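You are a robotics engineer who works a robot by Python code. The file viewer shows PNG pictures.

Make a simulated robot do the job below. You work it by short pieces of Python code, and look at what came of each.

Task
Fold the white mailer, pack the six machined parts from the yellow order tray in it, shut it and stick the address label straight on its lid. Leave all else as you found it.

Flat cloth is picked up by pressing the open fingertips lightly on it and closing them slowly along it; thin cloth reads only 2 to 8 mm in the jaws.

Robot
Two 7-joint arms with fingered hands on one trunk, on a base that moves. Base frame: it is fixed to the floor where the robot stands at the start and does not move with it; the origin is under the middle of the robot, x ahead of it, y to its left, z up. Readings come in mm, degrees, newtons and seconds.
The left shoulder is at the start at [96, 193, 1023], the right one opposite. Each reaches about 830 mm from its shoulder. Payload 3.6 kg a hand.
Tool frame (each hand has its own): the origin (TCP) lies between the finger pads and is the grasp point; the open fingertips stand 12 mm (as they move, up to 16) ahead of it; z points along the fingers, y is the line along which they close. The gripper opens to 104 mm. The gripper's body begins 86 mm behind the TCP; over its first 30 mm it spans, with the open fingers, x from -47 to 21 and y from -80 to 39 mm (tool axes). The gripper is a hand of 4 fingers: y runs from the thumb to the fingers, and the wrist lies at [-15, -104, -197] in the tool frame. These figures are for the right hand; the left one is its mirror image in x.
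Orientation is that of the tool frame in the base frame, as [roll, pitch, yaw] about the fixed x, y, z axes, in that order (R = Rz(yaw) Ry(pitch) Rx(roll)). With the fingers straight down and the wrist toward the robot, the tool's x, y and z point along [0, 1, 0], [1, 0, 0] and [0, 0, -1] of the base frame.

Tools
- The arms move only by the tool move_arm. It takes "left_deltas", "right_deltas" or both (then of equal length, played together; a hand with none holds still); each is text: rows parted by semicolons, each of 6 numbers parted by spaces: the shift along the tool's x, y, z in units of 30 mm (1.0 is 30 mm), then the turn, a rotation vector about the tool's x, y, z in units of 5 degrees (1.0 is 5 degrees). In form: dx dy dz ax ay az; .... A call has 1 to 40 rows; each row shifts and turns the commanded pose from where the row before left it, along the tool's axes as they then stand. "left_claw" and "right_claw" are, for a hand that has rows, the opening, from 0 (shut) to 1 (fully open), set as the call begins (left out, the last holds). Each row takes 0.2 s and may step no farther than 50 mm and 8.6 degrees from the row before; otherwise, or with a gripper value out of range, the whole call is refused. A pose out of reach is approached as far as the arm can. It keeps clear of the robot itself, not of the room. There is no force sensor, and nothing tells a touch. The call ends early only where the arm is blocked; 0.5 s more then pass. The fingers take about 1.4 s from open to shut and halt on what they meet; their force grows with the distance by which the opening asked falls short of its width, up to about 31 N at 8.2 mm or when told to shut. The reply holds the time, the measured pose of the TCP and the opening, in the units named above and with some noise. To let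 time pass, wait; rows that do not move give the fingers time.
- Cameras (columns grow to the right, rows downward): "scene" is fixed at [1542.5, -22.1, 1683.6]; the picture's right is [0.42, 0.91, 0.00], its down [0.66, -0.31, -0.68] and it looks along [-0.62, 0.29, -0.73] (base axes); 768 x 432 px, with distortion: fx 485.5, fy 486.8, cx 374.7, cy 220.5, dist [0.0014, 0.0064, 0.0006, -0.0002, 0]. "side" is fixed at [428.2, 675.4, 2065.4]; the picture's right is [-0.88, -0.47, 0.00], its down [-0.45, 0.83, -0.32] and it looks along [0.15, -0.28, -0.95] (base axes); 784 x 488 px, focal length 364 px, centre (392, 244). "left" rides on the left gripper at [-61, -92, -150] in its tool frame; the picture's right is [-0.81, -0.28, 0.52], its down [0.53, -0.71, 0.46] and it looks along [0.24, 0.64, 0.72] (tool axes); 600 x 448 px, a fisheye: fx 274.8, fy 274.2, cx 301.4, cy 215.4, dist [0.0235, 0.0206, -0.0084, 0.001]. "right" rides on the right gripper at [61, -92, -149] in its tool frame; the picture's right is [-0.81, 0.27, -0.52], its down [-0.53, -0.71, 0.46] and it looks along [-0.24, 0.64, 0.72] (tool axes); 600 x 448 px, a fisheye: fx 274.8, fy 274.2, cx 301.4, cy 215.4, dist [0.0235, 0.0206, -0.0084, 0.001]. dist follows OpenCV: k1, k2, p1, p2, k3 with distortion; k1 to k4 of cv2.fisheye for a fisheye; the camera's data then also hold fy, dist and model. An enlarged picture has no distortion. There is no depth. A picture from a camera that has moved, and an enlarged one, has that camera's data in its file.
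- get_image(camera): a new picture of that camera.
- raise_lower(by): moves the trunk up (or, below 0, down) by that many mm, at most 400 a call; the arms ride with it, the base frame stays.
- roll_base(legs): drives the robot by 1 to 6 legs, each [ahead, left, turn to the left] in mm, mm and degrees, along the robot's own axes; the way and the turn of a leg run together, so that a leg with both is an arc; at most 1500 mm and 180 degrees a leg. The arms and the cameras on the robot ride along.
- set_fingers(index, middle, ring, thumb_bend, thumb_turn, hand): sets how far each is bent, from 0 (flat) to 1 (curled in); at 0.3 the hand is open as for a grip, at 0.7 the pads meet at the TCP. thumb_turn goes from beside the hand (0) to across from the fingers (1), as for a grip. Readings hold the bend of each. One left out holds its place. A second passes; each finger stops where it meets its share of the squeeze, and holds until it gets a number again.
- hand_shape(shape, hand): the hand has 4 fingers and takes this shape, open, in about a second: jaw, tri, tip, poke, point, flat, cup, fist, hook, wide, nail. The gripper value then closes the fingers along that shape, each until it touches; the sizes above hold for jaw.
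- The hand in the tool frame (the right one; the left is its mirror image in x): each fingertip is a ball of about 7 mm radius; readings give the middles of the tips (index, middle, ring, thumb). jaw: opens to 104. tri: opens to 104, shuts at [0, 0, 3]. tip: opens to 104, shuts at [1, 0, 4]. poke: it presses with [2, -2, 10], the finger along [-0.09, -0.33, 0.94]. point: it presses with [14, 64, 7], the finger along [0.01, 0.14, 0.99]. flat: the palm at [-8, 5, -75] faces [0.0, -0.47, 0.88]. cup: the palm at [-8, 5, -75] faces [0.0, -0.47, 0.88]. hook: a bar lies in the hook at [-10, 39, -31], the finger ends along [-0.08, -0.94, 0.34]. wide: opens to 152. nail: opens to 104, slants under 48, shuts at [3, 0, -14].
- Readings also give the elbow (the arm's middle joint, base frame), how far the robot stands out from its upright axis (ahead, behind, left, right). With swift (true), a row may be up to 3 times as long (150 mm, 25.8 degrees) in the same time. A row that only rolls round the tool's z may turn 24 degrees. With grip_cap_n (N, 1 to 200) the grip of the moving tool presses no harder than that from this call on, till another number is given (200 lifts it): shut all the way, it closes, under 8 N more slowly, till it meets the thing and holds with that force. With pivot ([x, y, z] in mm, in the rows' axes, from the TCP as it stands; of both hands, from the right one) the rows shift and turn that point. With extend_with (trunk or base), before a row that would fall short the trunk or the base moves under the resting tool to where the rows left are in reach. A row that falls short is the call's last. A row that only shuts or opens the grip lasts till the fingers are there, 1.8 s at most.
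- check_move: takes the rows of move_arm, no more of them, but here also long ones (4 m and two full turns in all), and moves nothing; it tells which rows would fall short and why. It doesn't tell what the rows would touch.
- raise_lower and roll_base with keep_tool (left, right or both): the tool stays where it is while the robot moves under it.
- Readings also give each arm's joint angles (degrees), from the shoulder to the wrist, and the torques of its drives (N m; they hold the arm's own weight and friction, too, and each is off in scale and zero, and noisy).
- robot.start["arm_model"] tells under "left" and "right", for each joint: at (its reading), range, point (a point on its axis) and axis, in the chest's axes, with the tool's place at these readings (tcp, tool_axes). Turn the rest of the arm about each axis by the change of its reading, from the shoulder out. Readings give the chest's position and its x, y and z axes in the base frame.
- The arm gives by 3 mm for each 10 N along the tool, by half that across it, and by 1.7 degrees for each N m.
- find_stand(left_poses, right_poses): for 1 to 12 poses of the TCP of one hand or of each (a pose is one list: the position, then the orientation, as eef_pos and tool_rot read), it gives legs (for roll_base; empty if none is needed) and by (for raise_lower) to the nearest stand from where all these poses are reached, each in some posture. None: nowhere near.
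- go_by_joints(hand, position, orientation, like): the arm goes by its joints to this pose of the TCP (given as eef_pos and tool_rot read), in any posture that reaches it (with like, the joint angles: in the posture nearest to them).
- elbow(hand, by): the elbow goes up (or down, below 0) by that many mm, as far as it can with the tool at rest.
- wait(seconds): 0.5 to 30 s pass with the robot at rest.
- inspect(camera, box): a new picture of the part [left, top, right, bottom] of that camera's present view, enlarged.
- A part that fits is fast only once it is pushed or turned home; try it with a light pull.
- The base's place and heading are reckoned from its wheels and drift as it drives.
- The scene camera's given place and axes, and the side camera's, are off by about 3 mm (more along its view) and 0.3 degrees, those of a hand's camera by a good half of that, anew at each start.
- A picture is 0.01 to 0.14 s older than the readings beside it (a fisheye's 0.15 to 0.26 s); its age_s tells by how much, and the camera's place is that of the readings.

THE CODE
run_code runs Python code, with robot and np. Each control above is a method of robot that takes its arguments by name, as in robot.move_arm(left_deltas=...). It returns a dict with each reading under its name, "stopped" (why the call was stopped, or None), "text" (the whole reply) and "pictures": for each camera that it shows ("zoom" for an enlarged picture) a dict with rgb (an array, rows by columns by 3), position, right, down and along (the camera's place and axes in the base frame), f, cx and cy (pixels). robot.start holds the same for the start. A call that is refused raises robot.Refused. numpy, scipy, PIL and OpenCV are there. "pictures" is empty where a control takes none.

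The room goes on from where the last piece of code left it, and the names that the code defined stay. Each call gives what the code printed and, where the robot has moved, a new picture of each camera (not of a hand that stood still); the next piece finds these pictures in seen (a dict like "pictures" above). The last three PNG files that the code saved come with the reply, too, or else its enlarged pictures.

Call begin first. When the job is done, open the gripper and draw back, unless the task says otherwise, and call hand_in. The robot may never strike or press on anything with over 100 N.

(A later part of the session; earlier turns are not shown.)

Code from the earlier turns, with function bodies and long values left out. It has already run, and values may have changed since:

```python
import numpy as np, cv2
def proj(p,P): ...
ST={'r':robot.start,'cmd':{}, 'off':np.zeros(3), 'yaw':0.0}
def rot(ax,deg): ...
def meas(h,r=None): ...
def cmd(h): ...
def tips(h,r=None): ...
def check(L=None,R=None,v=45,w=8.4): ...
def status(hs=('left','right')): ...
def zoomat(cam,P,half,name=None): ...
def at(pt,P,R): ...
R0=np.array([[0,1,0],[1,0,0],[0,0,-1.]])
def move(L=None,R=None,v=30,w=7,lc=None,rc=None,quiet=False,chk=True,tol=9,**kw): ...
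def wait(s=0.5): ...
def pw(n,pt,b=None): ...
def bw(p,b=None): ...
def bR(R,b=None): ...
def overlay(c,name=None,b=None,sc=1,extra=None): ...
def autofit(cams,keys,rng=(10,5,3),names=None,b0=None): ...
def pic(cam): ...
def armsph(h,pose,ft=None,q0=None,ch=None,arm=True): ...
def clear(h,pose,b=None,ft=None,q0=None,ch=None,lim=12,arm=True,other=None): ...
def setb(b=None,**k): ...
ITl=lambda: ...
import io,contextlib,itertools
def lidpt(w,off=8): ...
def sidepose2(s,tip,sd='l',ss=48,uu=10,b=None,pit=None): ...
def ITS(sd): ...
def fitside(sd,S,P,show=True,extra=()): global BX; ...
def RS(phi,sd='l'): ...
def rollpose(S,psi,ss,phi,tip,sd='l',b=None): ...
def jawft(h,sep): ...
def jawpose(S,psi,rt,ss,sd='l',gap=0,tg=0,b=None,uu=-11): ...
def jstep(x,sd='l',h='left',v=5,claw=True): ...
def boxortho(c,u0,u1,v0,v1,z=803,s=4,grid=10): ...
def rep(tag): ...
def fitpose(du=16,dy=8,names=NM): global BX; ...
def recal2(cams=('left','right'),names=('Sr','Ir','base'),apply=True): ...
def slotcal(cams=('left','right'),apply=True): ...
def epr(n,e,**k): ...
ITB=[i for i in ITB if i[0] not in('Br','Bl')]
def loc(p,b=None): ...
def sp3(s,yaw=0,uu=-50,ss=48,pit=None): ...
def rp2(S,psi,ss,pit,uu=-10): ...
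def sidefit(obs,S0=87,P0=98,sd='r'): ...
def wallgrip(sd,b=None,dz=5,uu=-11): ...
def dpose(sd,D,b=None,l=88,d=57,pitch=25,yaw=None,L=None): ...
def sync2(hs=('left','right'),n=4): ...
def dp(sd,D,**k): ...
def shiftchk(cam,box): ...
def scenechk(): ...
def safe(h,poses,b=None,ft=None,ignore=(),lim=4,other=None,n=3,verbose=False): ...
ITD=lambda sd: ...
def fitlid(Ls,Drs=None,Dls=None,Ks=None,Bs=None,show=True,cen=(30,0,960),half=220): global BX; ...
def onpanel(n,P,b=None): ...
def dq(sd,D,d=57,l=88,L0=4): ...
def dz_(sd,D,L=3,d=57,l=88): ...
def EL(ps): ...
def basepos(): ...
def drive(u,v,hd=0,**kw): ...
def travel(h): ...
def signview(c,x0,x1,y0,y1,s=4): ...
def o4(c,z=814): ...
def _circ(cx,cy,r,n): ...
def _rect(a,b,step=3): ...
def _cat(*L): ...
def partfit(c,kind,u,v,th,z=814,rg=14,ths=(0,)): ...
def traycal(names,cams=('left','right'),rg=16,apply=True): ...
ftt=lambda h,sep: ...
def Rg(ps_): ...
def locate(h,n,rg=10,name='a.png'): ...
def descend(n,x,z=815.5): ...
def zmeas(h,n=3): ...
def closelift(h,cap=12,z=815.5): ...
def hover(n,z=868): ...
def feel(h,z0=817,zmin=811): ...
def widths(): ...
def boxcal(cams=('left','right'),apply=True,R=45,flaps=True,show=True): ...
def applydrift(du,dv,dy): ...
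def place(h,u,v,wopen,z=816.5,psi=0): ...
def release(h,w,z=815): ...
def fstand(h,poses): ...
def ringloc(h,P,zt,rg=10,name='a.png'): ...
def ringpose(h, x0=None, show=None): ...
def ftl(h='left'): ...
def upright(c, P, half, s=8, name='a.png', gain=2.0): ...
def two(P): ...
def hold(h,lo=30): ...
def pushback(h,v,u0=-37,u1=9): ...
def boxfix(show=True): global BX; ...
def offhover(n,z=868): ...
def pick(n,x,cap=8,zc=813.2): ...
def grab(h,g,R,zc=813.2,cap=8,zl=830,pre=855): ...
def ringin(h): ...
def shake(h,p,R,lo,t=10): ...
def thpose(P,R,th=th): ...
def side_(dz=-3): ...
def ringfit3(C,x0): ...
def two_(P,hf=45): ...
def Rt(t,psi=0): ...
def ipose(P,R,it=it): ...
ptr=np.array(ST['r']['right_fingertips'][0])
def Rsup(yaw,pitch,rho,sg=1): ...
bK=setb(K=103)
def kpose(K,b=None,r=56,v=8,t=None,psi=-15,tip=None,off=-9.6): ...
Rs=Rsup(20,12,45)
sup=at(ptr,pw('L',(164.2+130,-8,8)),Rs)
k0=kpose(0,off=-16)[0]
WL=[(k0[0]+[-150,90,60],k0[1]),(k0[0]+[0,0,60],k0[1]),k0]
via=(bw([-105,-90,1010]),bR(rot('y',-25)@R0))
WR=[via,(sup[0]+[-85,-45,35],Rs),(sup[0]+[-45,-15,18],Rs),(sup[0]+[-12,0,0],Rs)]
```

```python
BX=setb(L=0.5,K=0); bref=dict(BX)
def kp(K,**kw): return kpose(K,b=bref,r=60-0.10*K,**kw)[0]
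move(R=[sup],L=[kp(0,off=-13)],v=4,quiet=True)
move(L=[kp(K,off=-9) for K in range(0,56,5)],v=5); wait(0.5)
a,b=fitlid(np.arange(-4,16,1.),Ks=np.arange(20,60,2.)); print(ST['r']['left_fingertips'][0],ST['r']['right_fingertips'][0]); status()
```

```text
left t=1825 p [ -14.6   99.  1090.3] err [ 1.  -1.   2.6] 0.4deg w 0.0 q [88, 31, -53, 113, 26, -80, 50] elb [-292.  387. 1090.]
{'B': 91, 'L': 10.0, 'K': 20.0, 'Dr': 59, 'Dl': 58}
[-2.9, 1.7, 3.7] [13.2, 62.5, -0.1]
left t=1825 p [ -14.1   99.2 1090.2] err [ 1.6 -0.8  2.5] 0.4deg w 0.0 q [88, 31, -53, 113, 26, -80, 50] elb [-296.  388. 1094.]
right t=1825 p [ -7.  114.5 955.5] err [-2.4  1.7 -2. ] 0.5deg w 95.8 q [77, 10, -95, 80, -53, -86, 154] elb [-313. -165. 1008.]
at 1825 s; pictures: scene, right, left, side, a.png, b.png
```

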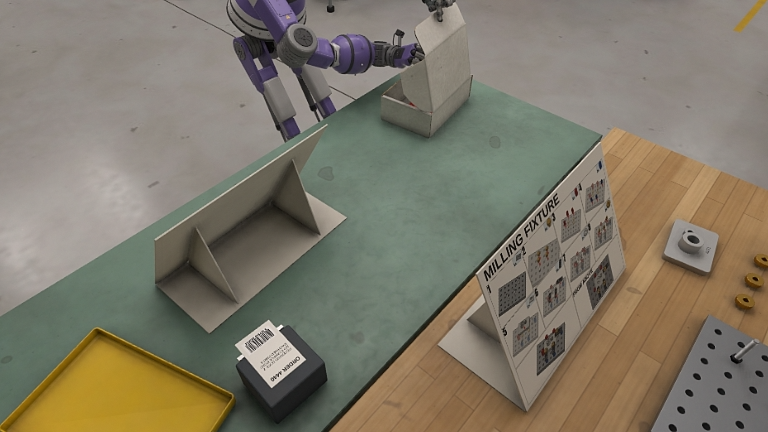

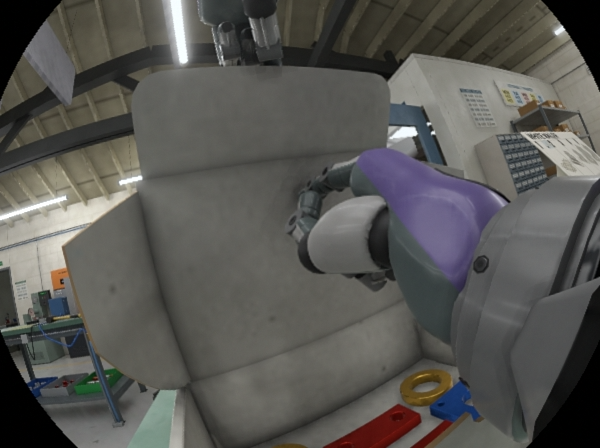

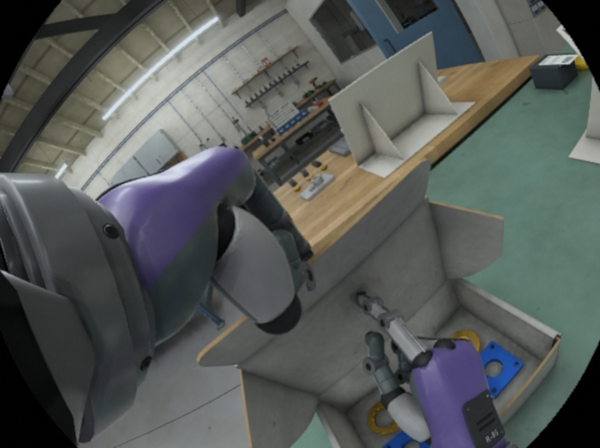

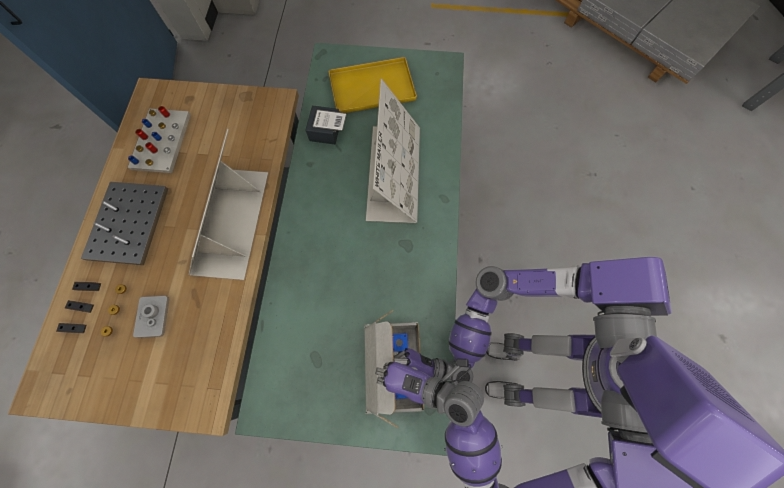

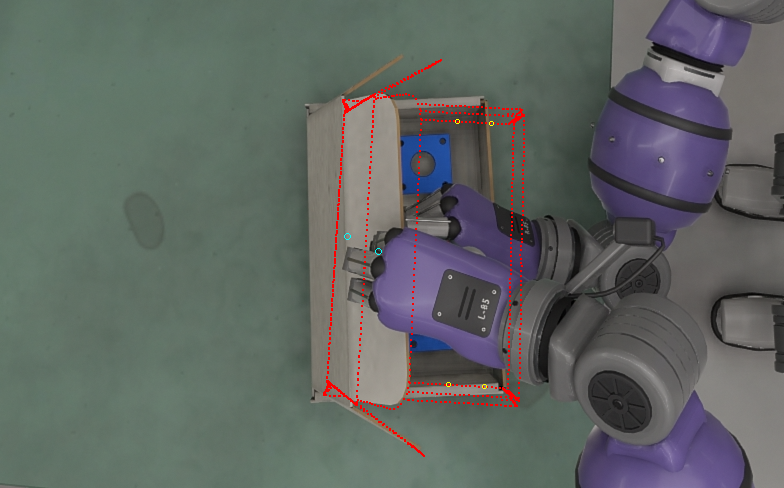

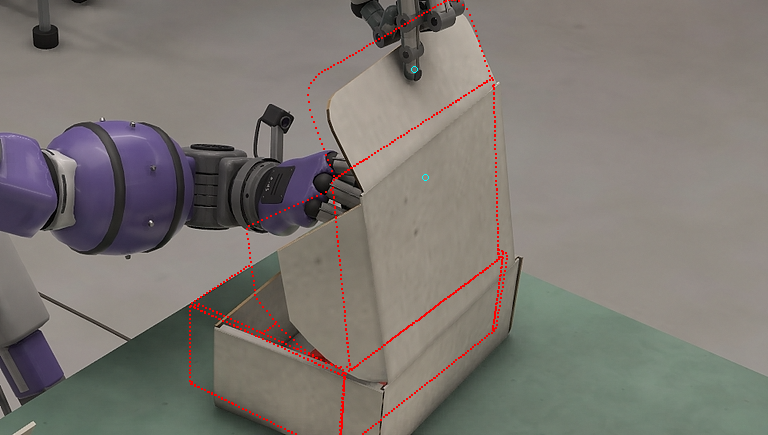

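```python
BX=setb(u=-26,v=85,yaw=7.5,L=12,K=36)
BX=autofit([a,b],['u','v','yaw','L','K'],rng=(12,8,5,3),names=['Sl','Sr','Tl','Tr','B','L','K','F']); overlay(a,'a.png'); overlay(b,'b.png')
print(onpanel('L',tips('right')[0])-[164.2,0,0],onpanel('K',tips('left')[0])-[329.2,0,0])
```

```text
fit {'u': -26.7, 'v': 87.3, 'yaw': 7.5, 'L': 11.9, 'K': 29.7} n 573 med 0.8
[130.9  -6.5  11.5] [52.5  6.4 -7.5]
at 1825 s; pictures: a.png, b.png
```

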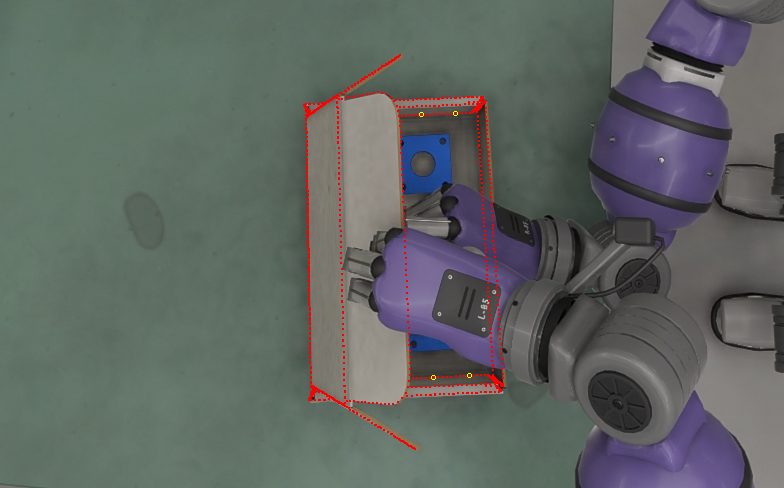

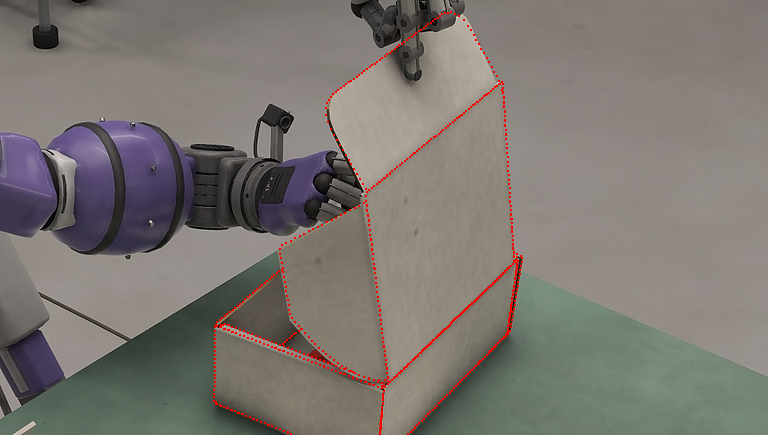

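```python
b1=setb(L=0,K=0)
pth=[kpose(K,b=setb(L=L_),r=54,v=6,off=-10,t=t_)[0] for K,L_,t_ in ((22,9,23),(14,5,21),(6,1,20))]+[kpose(0,b=b1,r=60,v=0,off=-15)[0]]
move(L=pth,v=6); wait(0.5)
a,b=fitlid(np.arange(-4,12,1.),Ks=np.arange(-2,24,2.),show=False)
BX=autofit([a,b],['u','v','yaw','L','K'],rng=(6,4,3),names=['Sl','Sr','Tl','Tr','B','L','K','F']); overlay(a,'a.png'); overlay(b,'b.png')
print(onpanel('L',tips('right')[0])-[164.2,0,0],onpanel('K',tips('left')[0])-[329.2,0,0])
```

```text
left t=1829 p [  66.7  101.2 1112.9] err [1.6 0.2 2.3] 0.2deg w 0.0 q [98, 20, -52, 87, 30, -78, 42] elb [-261.  332. 1131.]
{'B': 91, 'L': 2.0, 'K': 2.0, 'Dr': 59, 'Dl': 58}
fit {'u': -27.1, 'v': 87.1, 'yaw': 7.5, 'L': 3.0, 'K': -2.9} n 608 med 0.8
[130.3  -7.6  29.8] [ 62.3  -0.7 -25.8]
at 1829 s; pictures: scene, right, left, side, a.png, b.png
```

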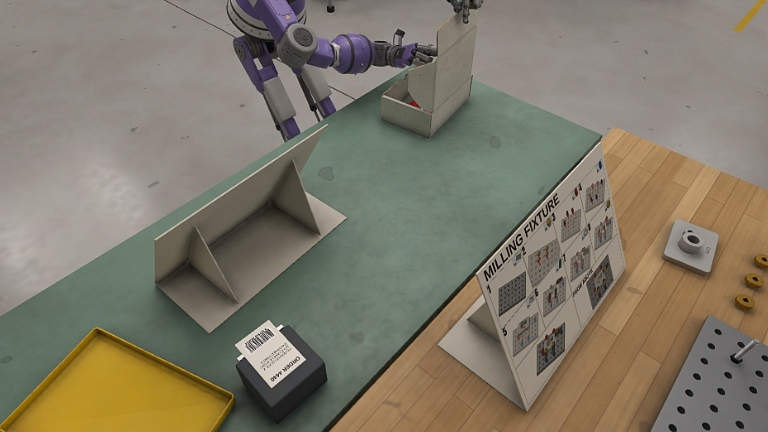

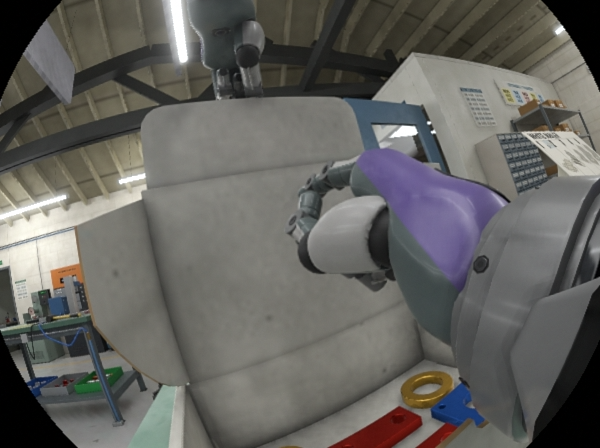

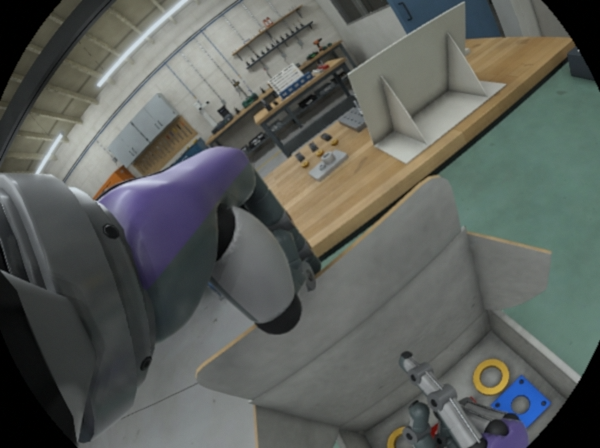

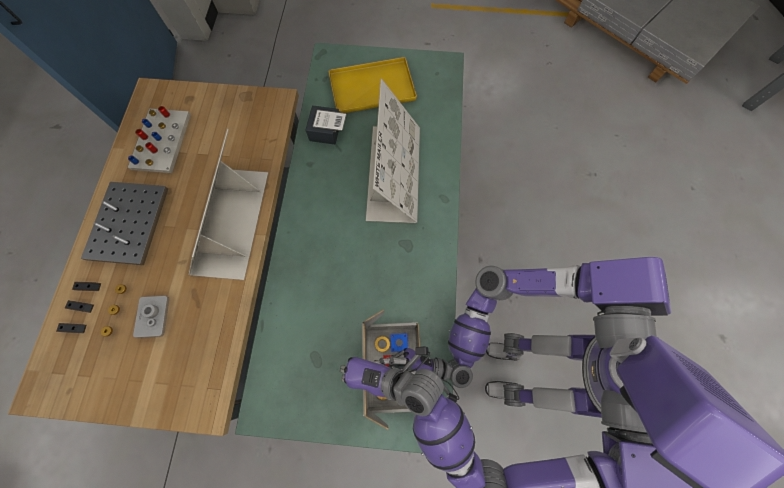

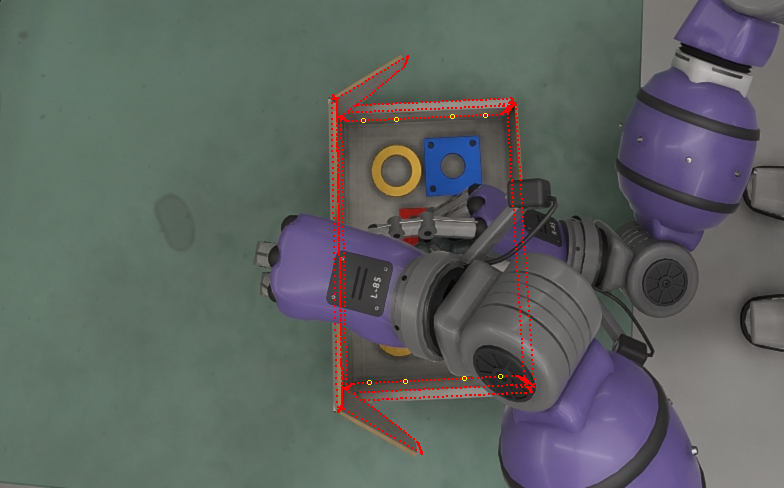

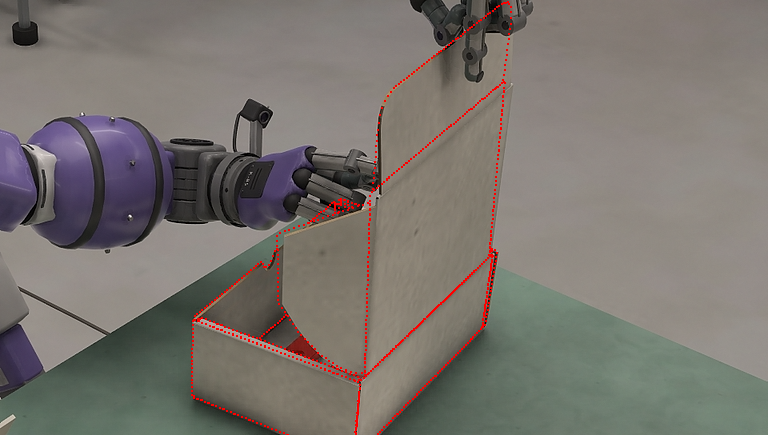

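```python
print(ITB, ITD('r'))
cl,cr=pic('left'),pic('right')
for L_,K_ in ((0,6),):
    b_=setb(L=L_,K=K_); overlay(cl,'a.png',b=b_,sc=1.4); overlay(cr,'b.png',b=b_,sc=1.4); overlay(b,'c.png',b=b_)
```

```text
[('K', (403.6, -90), (403.6, 90)), ('Dr', (322, -116), (297, -188.6)), ('Dr', (297, -188.6), (236.5, -188.6)), ('Dr', (207, -171), (187, -154)), ('Dl', (322, 116), (297, 188.6))] [('Dr', (322, -117), (297, -188.6))]
at 1829 s; pictures: a.png, b.png, c.png
```

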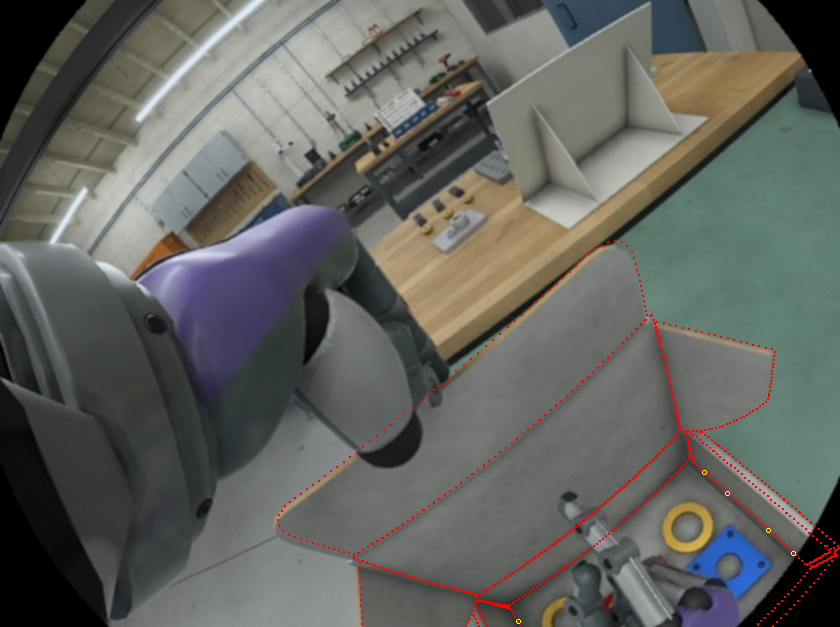

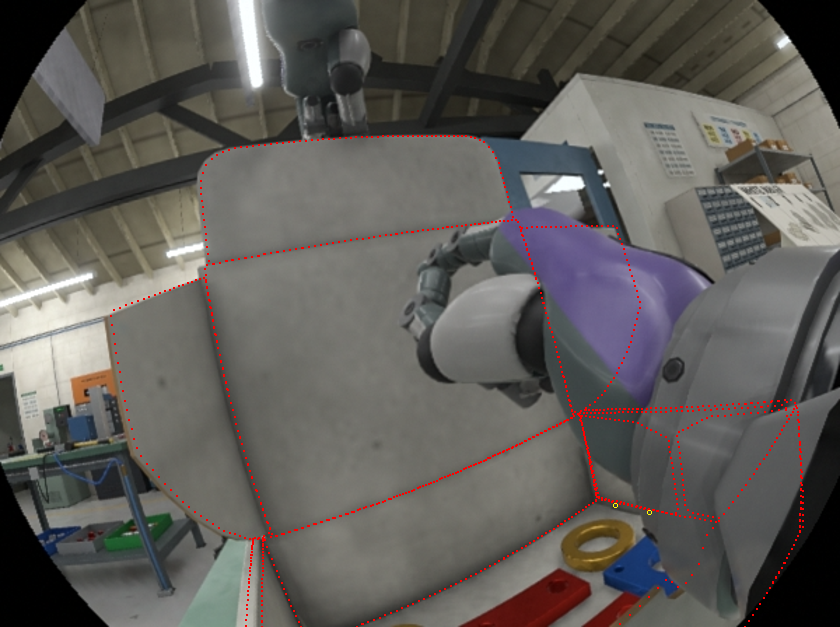

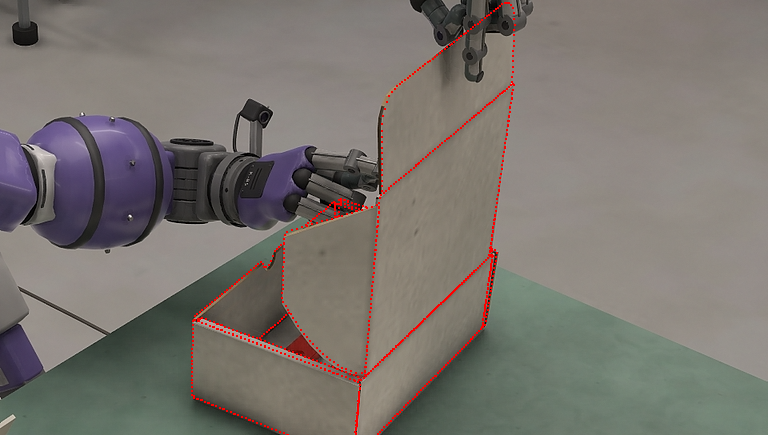

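```python
BX=setb(L=0,K=6); bref=setb(L=-2.5)
def gmap(c,sig):
    im=cv2.GaussianBlur(np.sqrt(c['rgb'].astype(np.float32)),(0,0),1.0); g_=np.sqrt((cv2.Sobel(im,cv2.CV_32F,0,1)**2+cv2.Sobel(im,cv2.CV_32F,1,0)**2).sum(2)); return cv2.GaussianBlur(np.minimum(g_,5.),(0,0),sig)
def gfit(cams,items,grid,b0=None,sig=1.5):
    T=[gmap(c,sig) for c in cams]; ks=list(grid); best=None
    A=[(n,np.array(p0+(-1.3,),float)+np.outer(np.linspace(0.05,0.95,k),np.array(p1+(0,))-np.array(p0+(0,)))) for n,p0,p1,k in items]
    for vals in itertools.product(*[grid[k] for k in ks]):
        b=dict(b0 or BX); b.update(zip(ks,[float(x) for x in vals])); P=np.vstack([pw(n,a,b) for n,a in A]); sc=0
        for c,t in zip(cams,T):
            uv=proj(c,P).astype(np.float32); sc+=cv2.remap(t,uv[:,0:1],uv[:,1:2],cv2.INTER_LINEAR).sum()
        if best is None or sc>best[0]: best=(sc,b)
    return best[1]
GB=[('Sr',(-84,-129),(84,-129),12),('Sr',(-85,-129),(-85,-208),8),('Sr',(85,-129),(85,-208),8),('B',(84.2,-123),(84.2,123),12),('Sl',(85,129),(85,208),6),('Sr',(-84,-209),(84,-209),10),('Sl',(-84,209),(84,209),10)]
GL=[('L',(170,116),(329,116),12),('L',(170,-116),(329,-116),12),('Dr',(322,-117),(297,-188.6),8),('Dr',(297,-188.6),(236.5,-188.6),6),('Dl',(322,117),(297,188.6),6)]
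GK=[('K',(331,112.5),(381,112.5),8),('K',(331,-112.5),(381,-112.5),8),('K',(403.6,-90),(403.6,90),14),('K',(392,-109.5),(402,-98),3),('K',(392,109.5),(402,98),3)]
def look(Ls,Ks,du=(-4,4),dy=2,cen=(30,0,960),half=220,Ds=None,show=True):
    global BX
    a=zoomat('side',bw(cen),half); b=zoomat('scene',bw(cen),half*0.9)
    BX=gfit([a,b],GB,dict(u=BX['u']+np.arange(du[0],du[1]+.1,2),yaw=BX['yaw']+np.arange(-dy,dy+.1,1),v=BX['v']+np.array([-3,0,3])),sig=2.5)
    BX=gfit([a,b],GB,dict(u=BX['u']+np.arange(-1,1.1,1),yaw=BX['yaw']+np.arange(-.5,.6,.5),v=BX['v']+np.arange(-2,2.1,1)))
    BX=gfit([a,b],GL[:2] if Ds is not None else GL,dict(L=Ls)); BX=gfit([a,b],GK,dict(K=Ks))
    if Ds is not None: BX=gfit([a,b],GL[2:4],dict(Dr=Ds)); BX=gfit([a,b],GL[4:],dict(Dl=Ds))
    print({k:round(BX[k],1) for k in ('u','v','yaw','L','K','Dr','Dl')})
    if show: ex=np.vstack([tips('right')[:1],tips('left')[:1]]); overlay(a,'a.png',extra=ex); overlay(b,'b.png',extra=ex)
    return a,b
def Rsup0(): return Rs
def sp(K): return at(ptr,pw('L',(164.2+np.interp(K,[0,55,80,103],[150,143,138,130]),3,6),bref),Rs)
def kp(K,off=-9.3): return kpose(K,b=bref,r=np.interp(K,[6,55,103],[63,43,38]),v=-3,off=off,psi=-20)[0]
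for K in (6,30,55,80,103): print(K,clear('right',sp(K),b=setb(bref,K=K),lim=14)[0],clear('left',kp(K),b=setb(bref,K=K),lim=12,other=armsph('right',sp(K)))[0])
move(R=[(sp(0)[0]+[-12,0,0],Rs)],L=[kp(0,off=-14)],v=6,quiet=True); move(R=[sp(0)],v=3,quiet=True)
Ks=range(5,56,5); move(L=[kp(K) for K in Ks],R=[sp(K) for K in Ks],v=8); wait(0.5)
a,b=look(np.arange(-8,16,1.),np.arange(20,66,2.),du=(-4,20),dy=4); print(ST['r']['left_fingertips'][0],ST['r']['right_fingertips'][0])
```

```text
6 {'index-L': 14, 'indextip-L': -2, 'indextip-K': 9} {'index-K': 4, 'indextip-K': 1}
30 {'index-L': 14, 'indextip-L': -2, 'indextip-K': 12} {'index-K': 9, 'indextip-K': 2, 'thumb-K': 9, 'thumbtip-K': 12}
55 {'index-L': 14, 'indextip-L': -2} {'indextip-K': 2, 'thumb-K': 2, 'thumbtip-K': 11}
80 {'index-L': 14, 'indextip-L': -2} {'indextip-K': 2}
103 {'index-L': 14, 'indextip-L': -2, 'index-K': 14} {'indextip-K': 2}
left t=1835 p [  29.7   93.3 1088.6] err [ 0.2 -0.   5.4] 0.4deg w 0.0 q [90, 27, -53, 102, 25, -74, 46] elb [-283.  363. 1095.]
right t=1835 p [ 24.4 132.  973.2] err [-3.8  2.2  2.3] 0.9deg w 0.2 q [80, 6, -94, 72, -51, -82, 155] elb [-301. -139. 1023.]
{'u': -28.1, 'v': 88.1, 'yaw': 8.0, 'L': -1.0, 'K': 40.0, 'Dr': 59, 'Dl': 58}
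[-2.2, 3.0, 4.3] [13.4, 61.9, -0.2]
at 1835 s; pictures: scene, right, left, side, a.png, b.png
```

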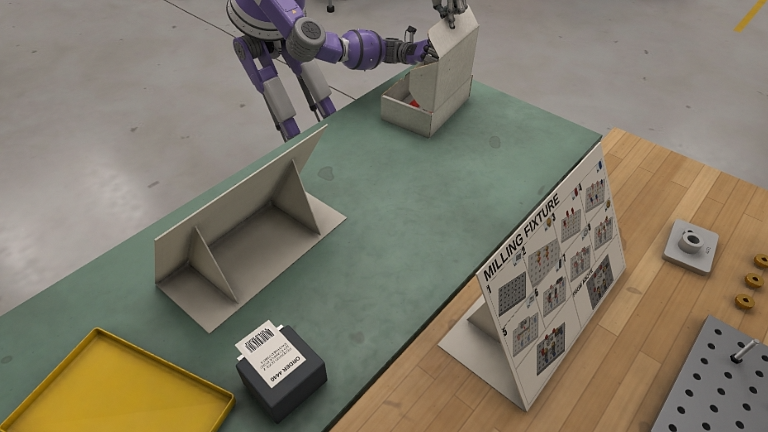

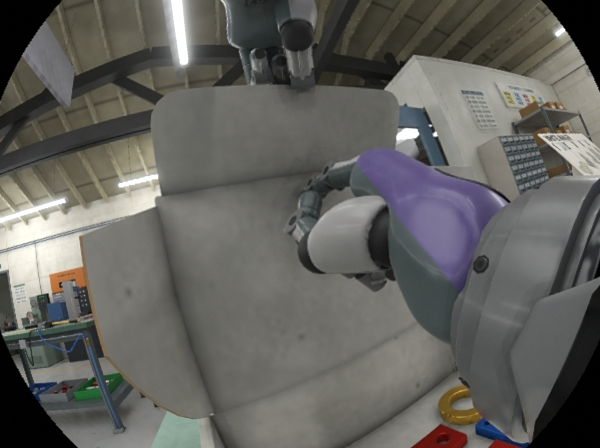

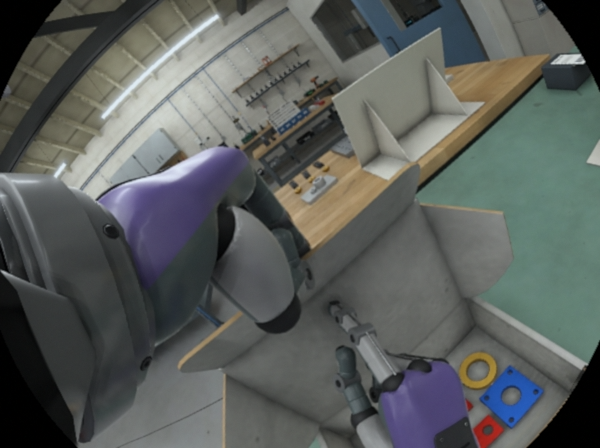

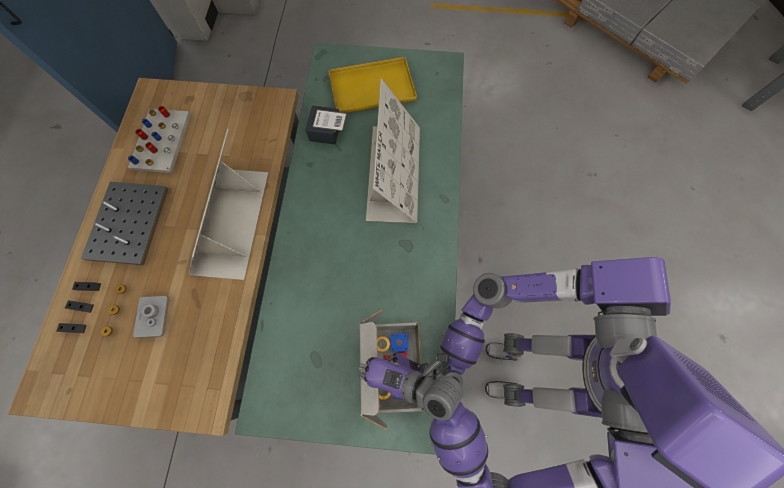

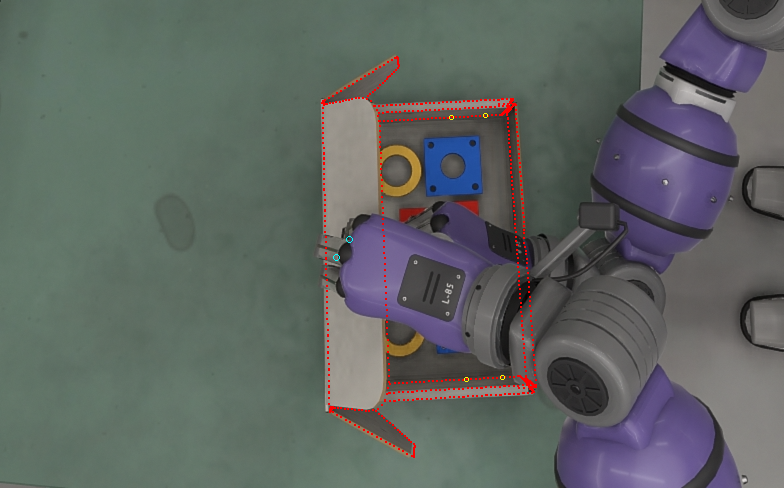

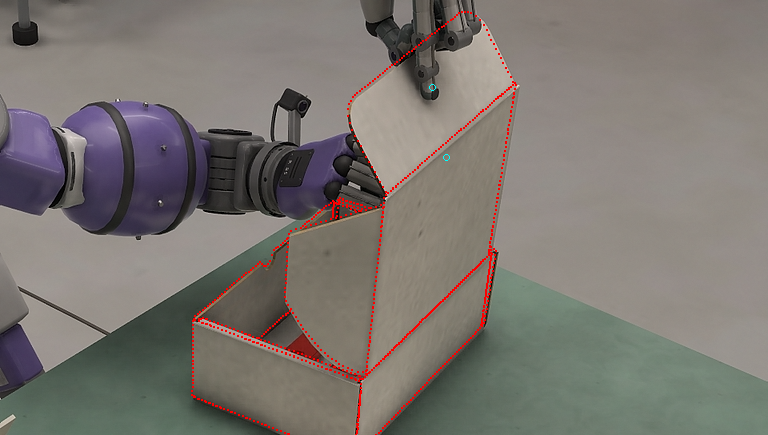

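```python
print(onpanel('L',tips('right')[0])-[164.2,0,0],onpanel('K',tips('left')[0])-[329.2,0,0])
def kp(K,off=-9.3): return kpose(K,b=bref,r=np.interp(K,[6,55,85,120],[63,43,42,42]),v=-3,off=off,psi=-20,t=np.interp(K,[0,55,85,120],[19,25,24,28]))[0]
Ks=range(60,91,5); move(L=[kp(K) for K in Ks],R=[sp(K-10) for K in Ks],v=8); wait(0.5)
a,b=look(np.arange(-10,16,1.),np.arange(50,100,2.),du=(-4,20),dy=4); print(onpanel('L',tips('right')[0])-[164.2,0,0],onpanel('K',tips('left')[0])-[329.2,0,0])
```

```text
[142.3   5.4   6.4] [42.7 -6.6 -8.2]
left t=1837 p [  17.1   90.8 1063.8] err [ 0.2 -0.9  3.3] 0.3deg w 0.0 q [87, 27, -54, 104, 23, -74, 48] elb [-290.  368. 1082.]
right t=1837 p [ 24.1 132.2 966.3] err [-3.9  2.4  0.4] 0.8deg w 96.2 q [80, 5, -94, 72, -51, -81, 156] elb [-302. -136. 1020.]
{'u': -28.1, 'v': 88.1, 'yaw': 8.0, 'L': -2.0, 'K': 86.0, 'Dr': 59, 'Dl': 58}
[136.1   6.1   7.1] [43.6 -5.9 -9.8]
at 1838 s; pictures: scene, right, left, side, a.png, b.png
```

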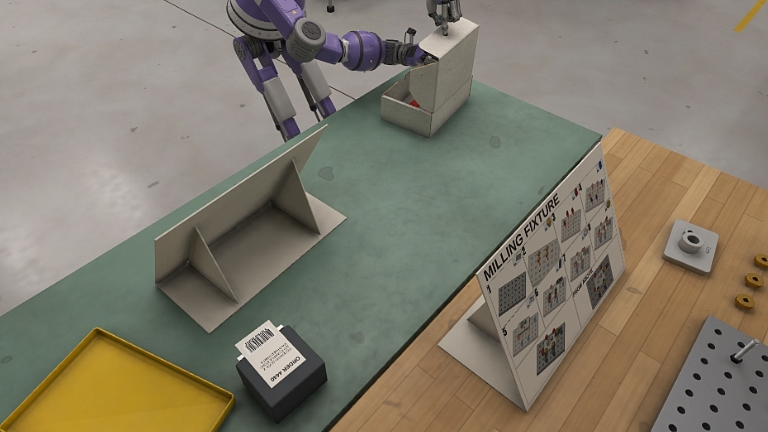

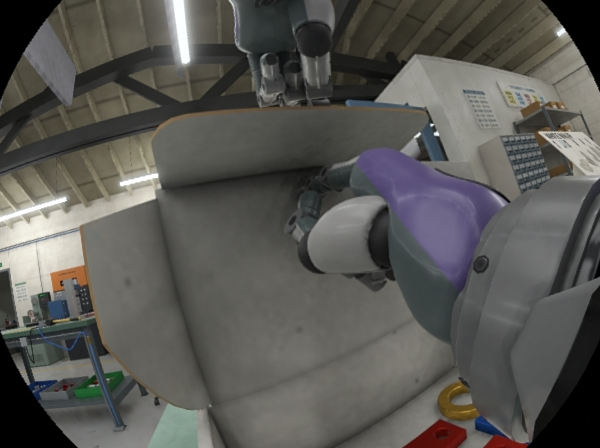

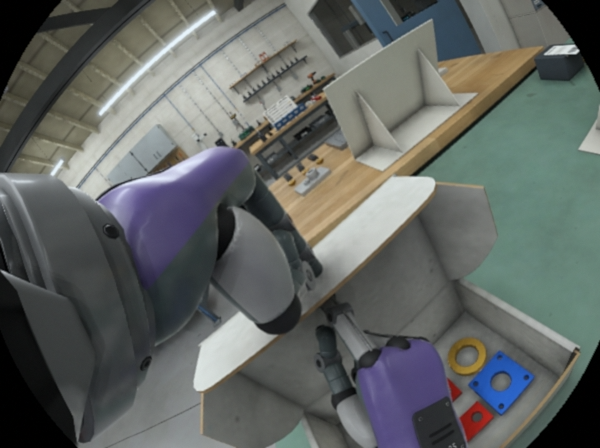

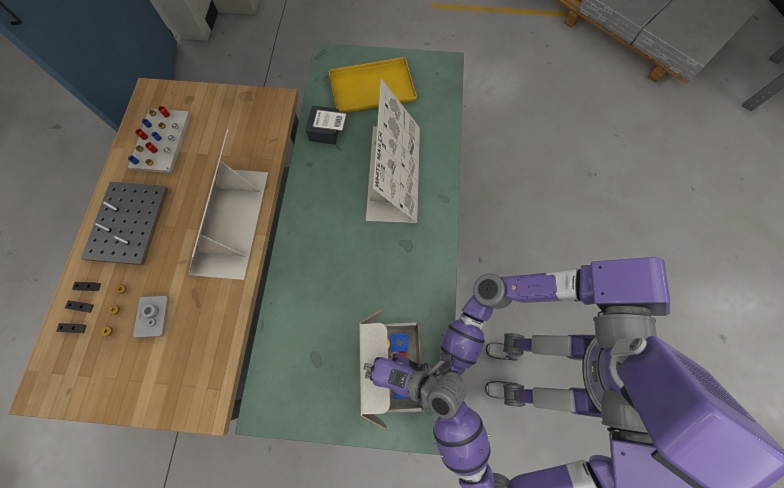

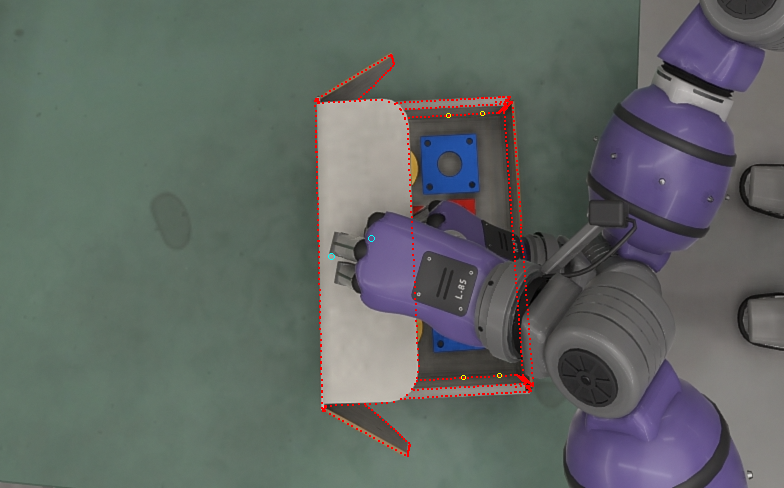

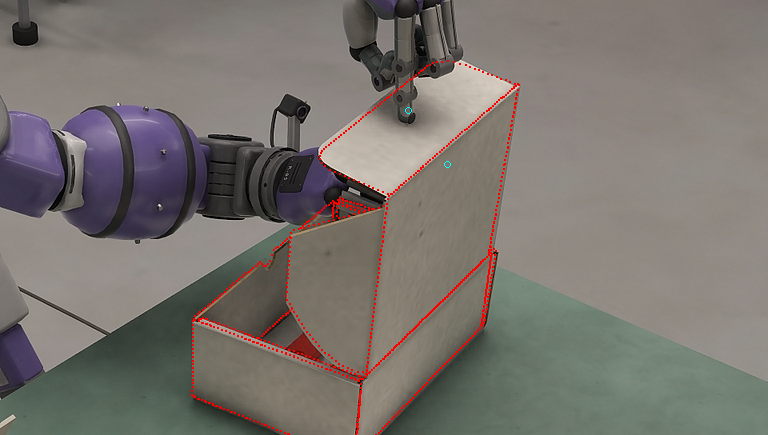

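```python
Ks=(95,100,104,108); move(L=[kp(K) for K in Ks],R=[sp(K) for K in (88,95,100,103)],v=8); wait(0.5)
a,b=look(np.arange(-10,10,1.),np.arange(84,120,1.),du=(-4,10),dy=2); print(onpanel('L',tips('right')[0])-[164.2,0,0],onpanel('K',tips('left')[0])-[329.2,0,0])
```

```text
left t=1839 p [  16.    90.4 1051.1] err [ 0.3 -1.1  4. ] 0.3deg w 0.0 q [84, 28, -54, 106, 19, -72, 49] elb [-298.  374. 1071.]
right t=1839 p [ 25.7 131.  959.9] err [-2.1  1.3  2. ] 0.4deg w 96.0 q [79, 5, -94, 70, -52, -81, 157] elb [-302. -136. 1016.]
{'u': -27.1, 'v': 87.1, 'yaw': 7.5, 'L': -2.0, 'K': 100.0, 'Dr': 59, 'Dl': 58}
[126.6   7.9   8.2] [43.6 -4.9 -7.8]
at 1840 s; pictures: scene, right, left, side, a.png, b.png
```

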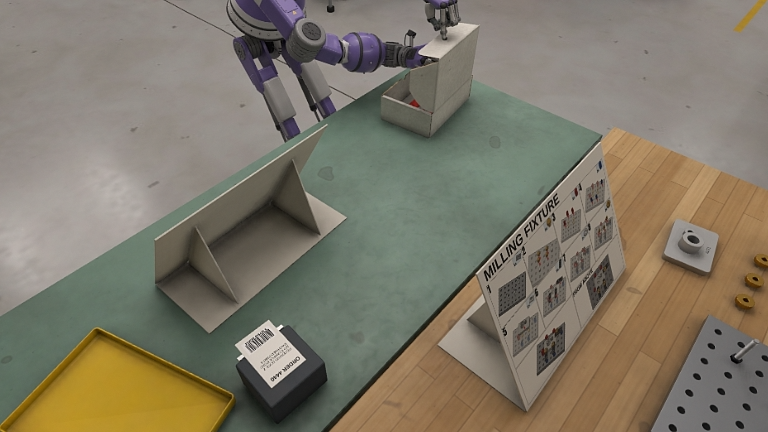

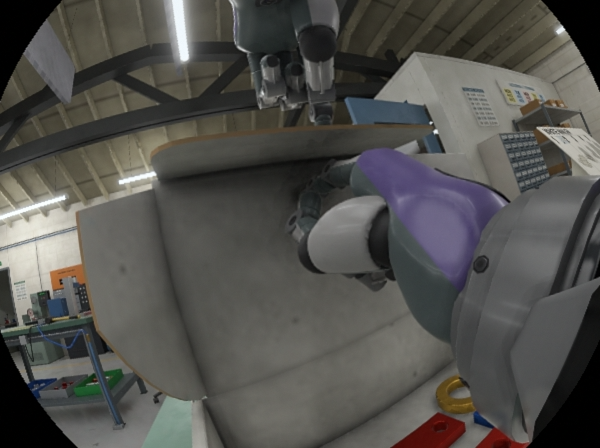

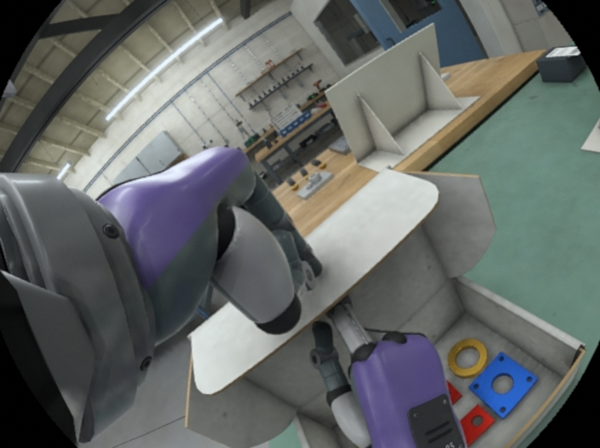

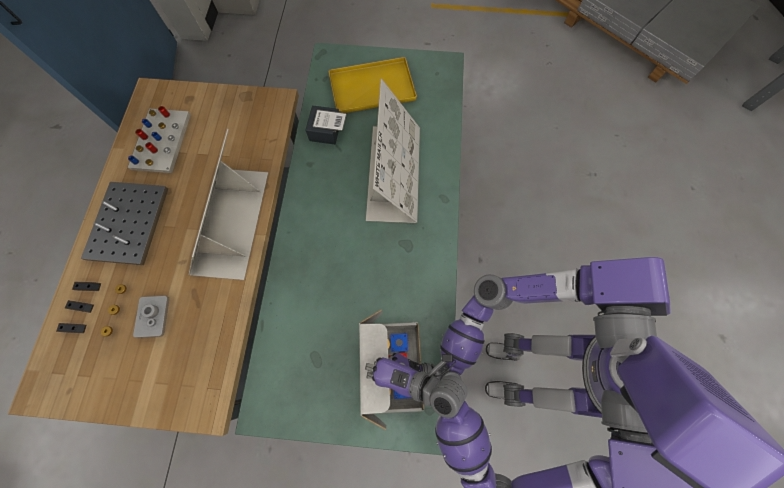

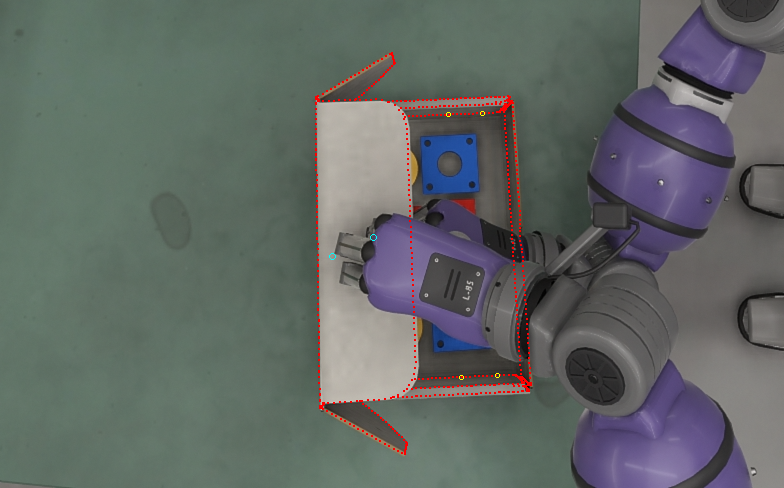

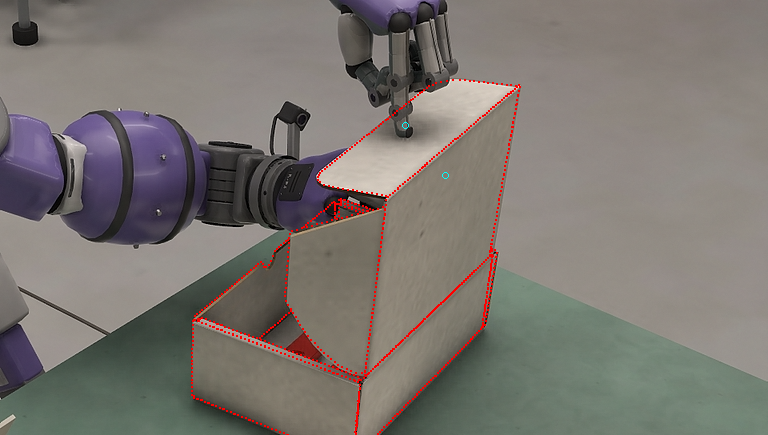

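```python
move(L=[kp(113)],v=4,quiet=True); wait(0.5); look(np.arange(-10,10,1.),np.arange(90,120,1.),du=(-2,2),dy=0,show=False)
move(L=[kp(K) for K in (100,88,76,64,52)],v=8,quiet=True)
p,R=cmd('left'); move(L=[(p+[0,0,55],R),(p+[-140,110,60],R)],v=18,quiet=True)
p,R=cmd('right'); WR=[(p+[-45,-15,10],Rs),(p+[-105,-55,38],Rs),(bw([-120,-110,1010]),bR(rot('y',-25)@R0))]
safe('right',WR,b=setb(K=70,L=1),lim=4,ignore=('indextip-L',),other=armsph('left',meas('left'))); move(R=WR,v=18,w=6)
a,b=look(np.arange(-6,10,1.),np.arange(50,90,1.),du=(-4,4),dy=1,Ds=np.arange(50,70,1.))
```

```text
{'u': -27.1, 'v': 87.1, 'yaw': 7.5, 'L': -3.0, 'K': 107.0, 'Dr': 59, 'Dl': 58}
right t=1852 p [-133.5  -36.4 1010.6] err [-1.8  1.4  0.6] 0.5deg w 0.0 q [107, 51, -95, 140, 16, -81, 89] elb [-342. -361. 1166.]
{'u': -28.1, 'v': 88.1, 'yaw': 8.0, 'L': -3.0, 'K': 75.0, 'Dr': 58.0, 'Dl': 62.0}
at 1851 s; pictures: scene, right, left, side, a.png, b.png
```

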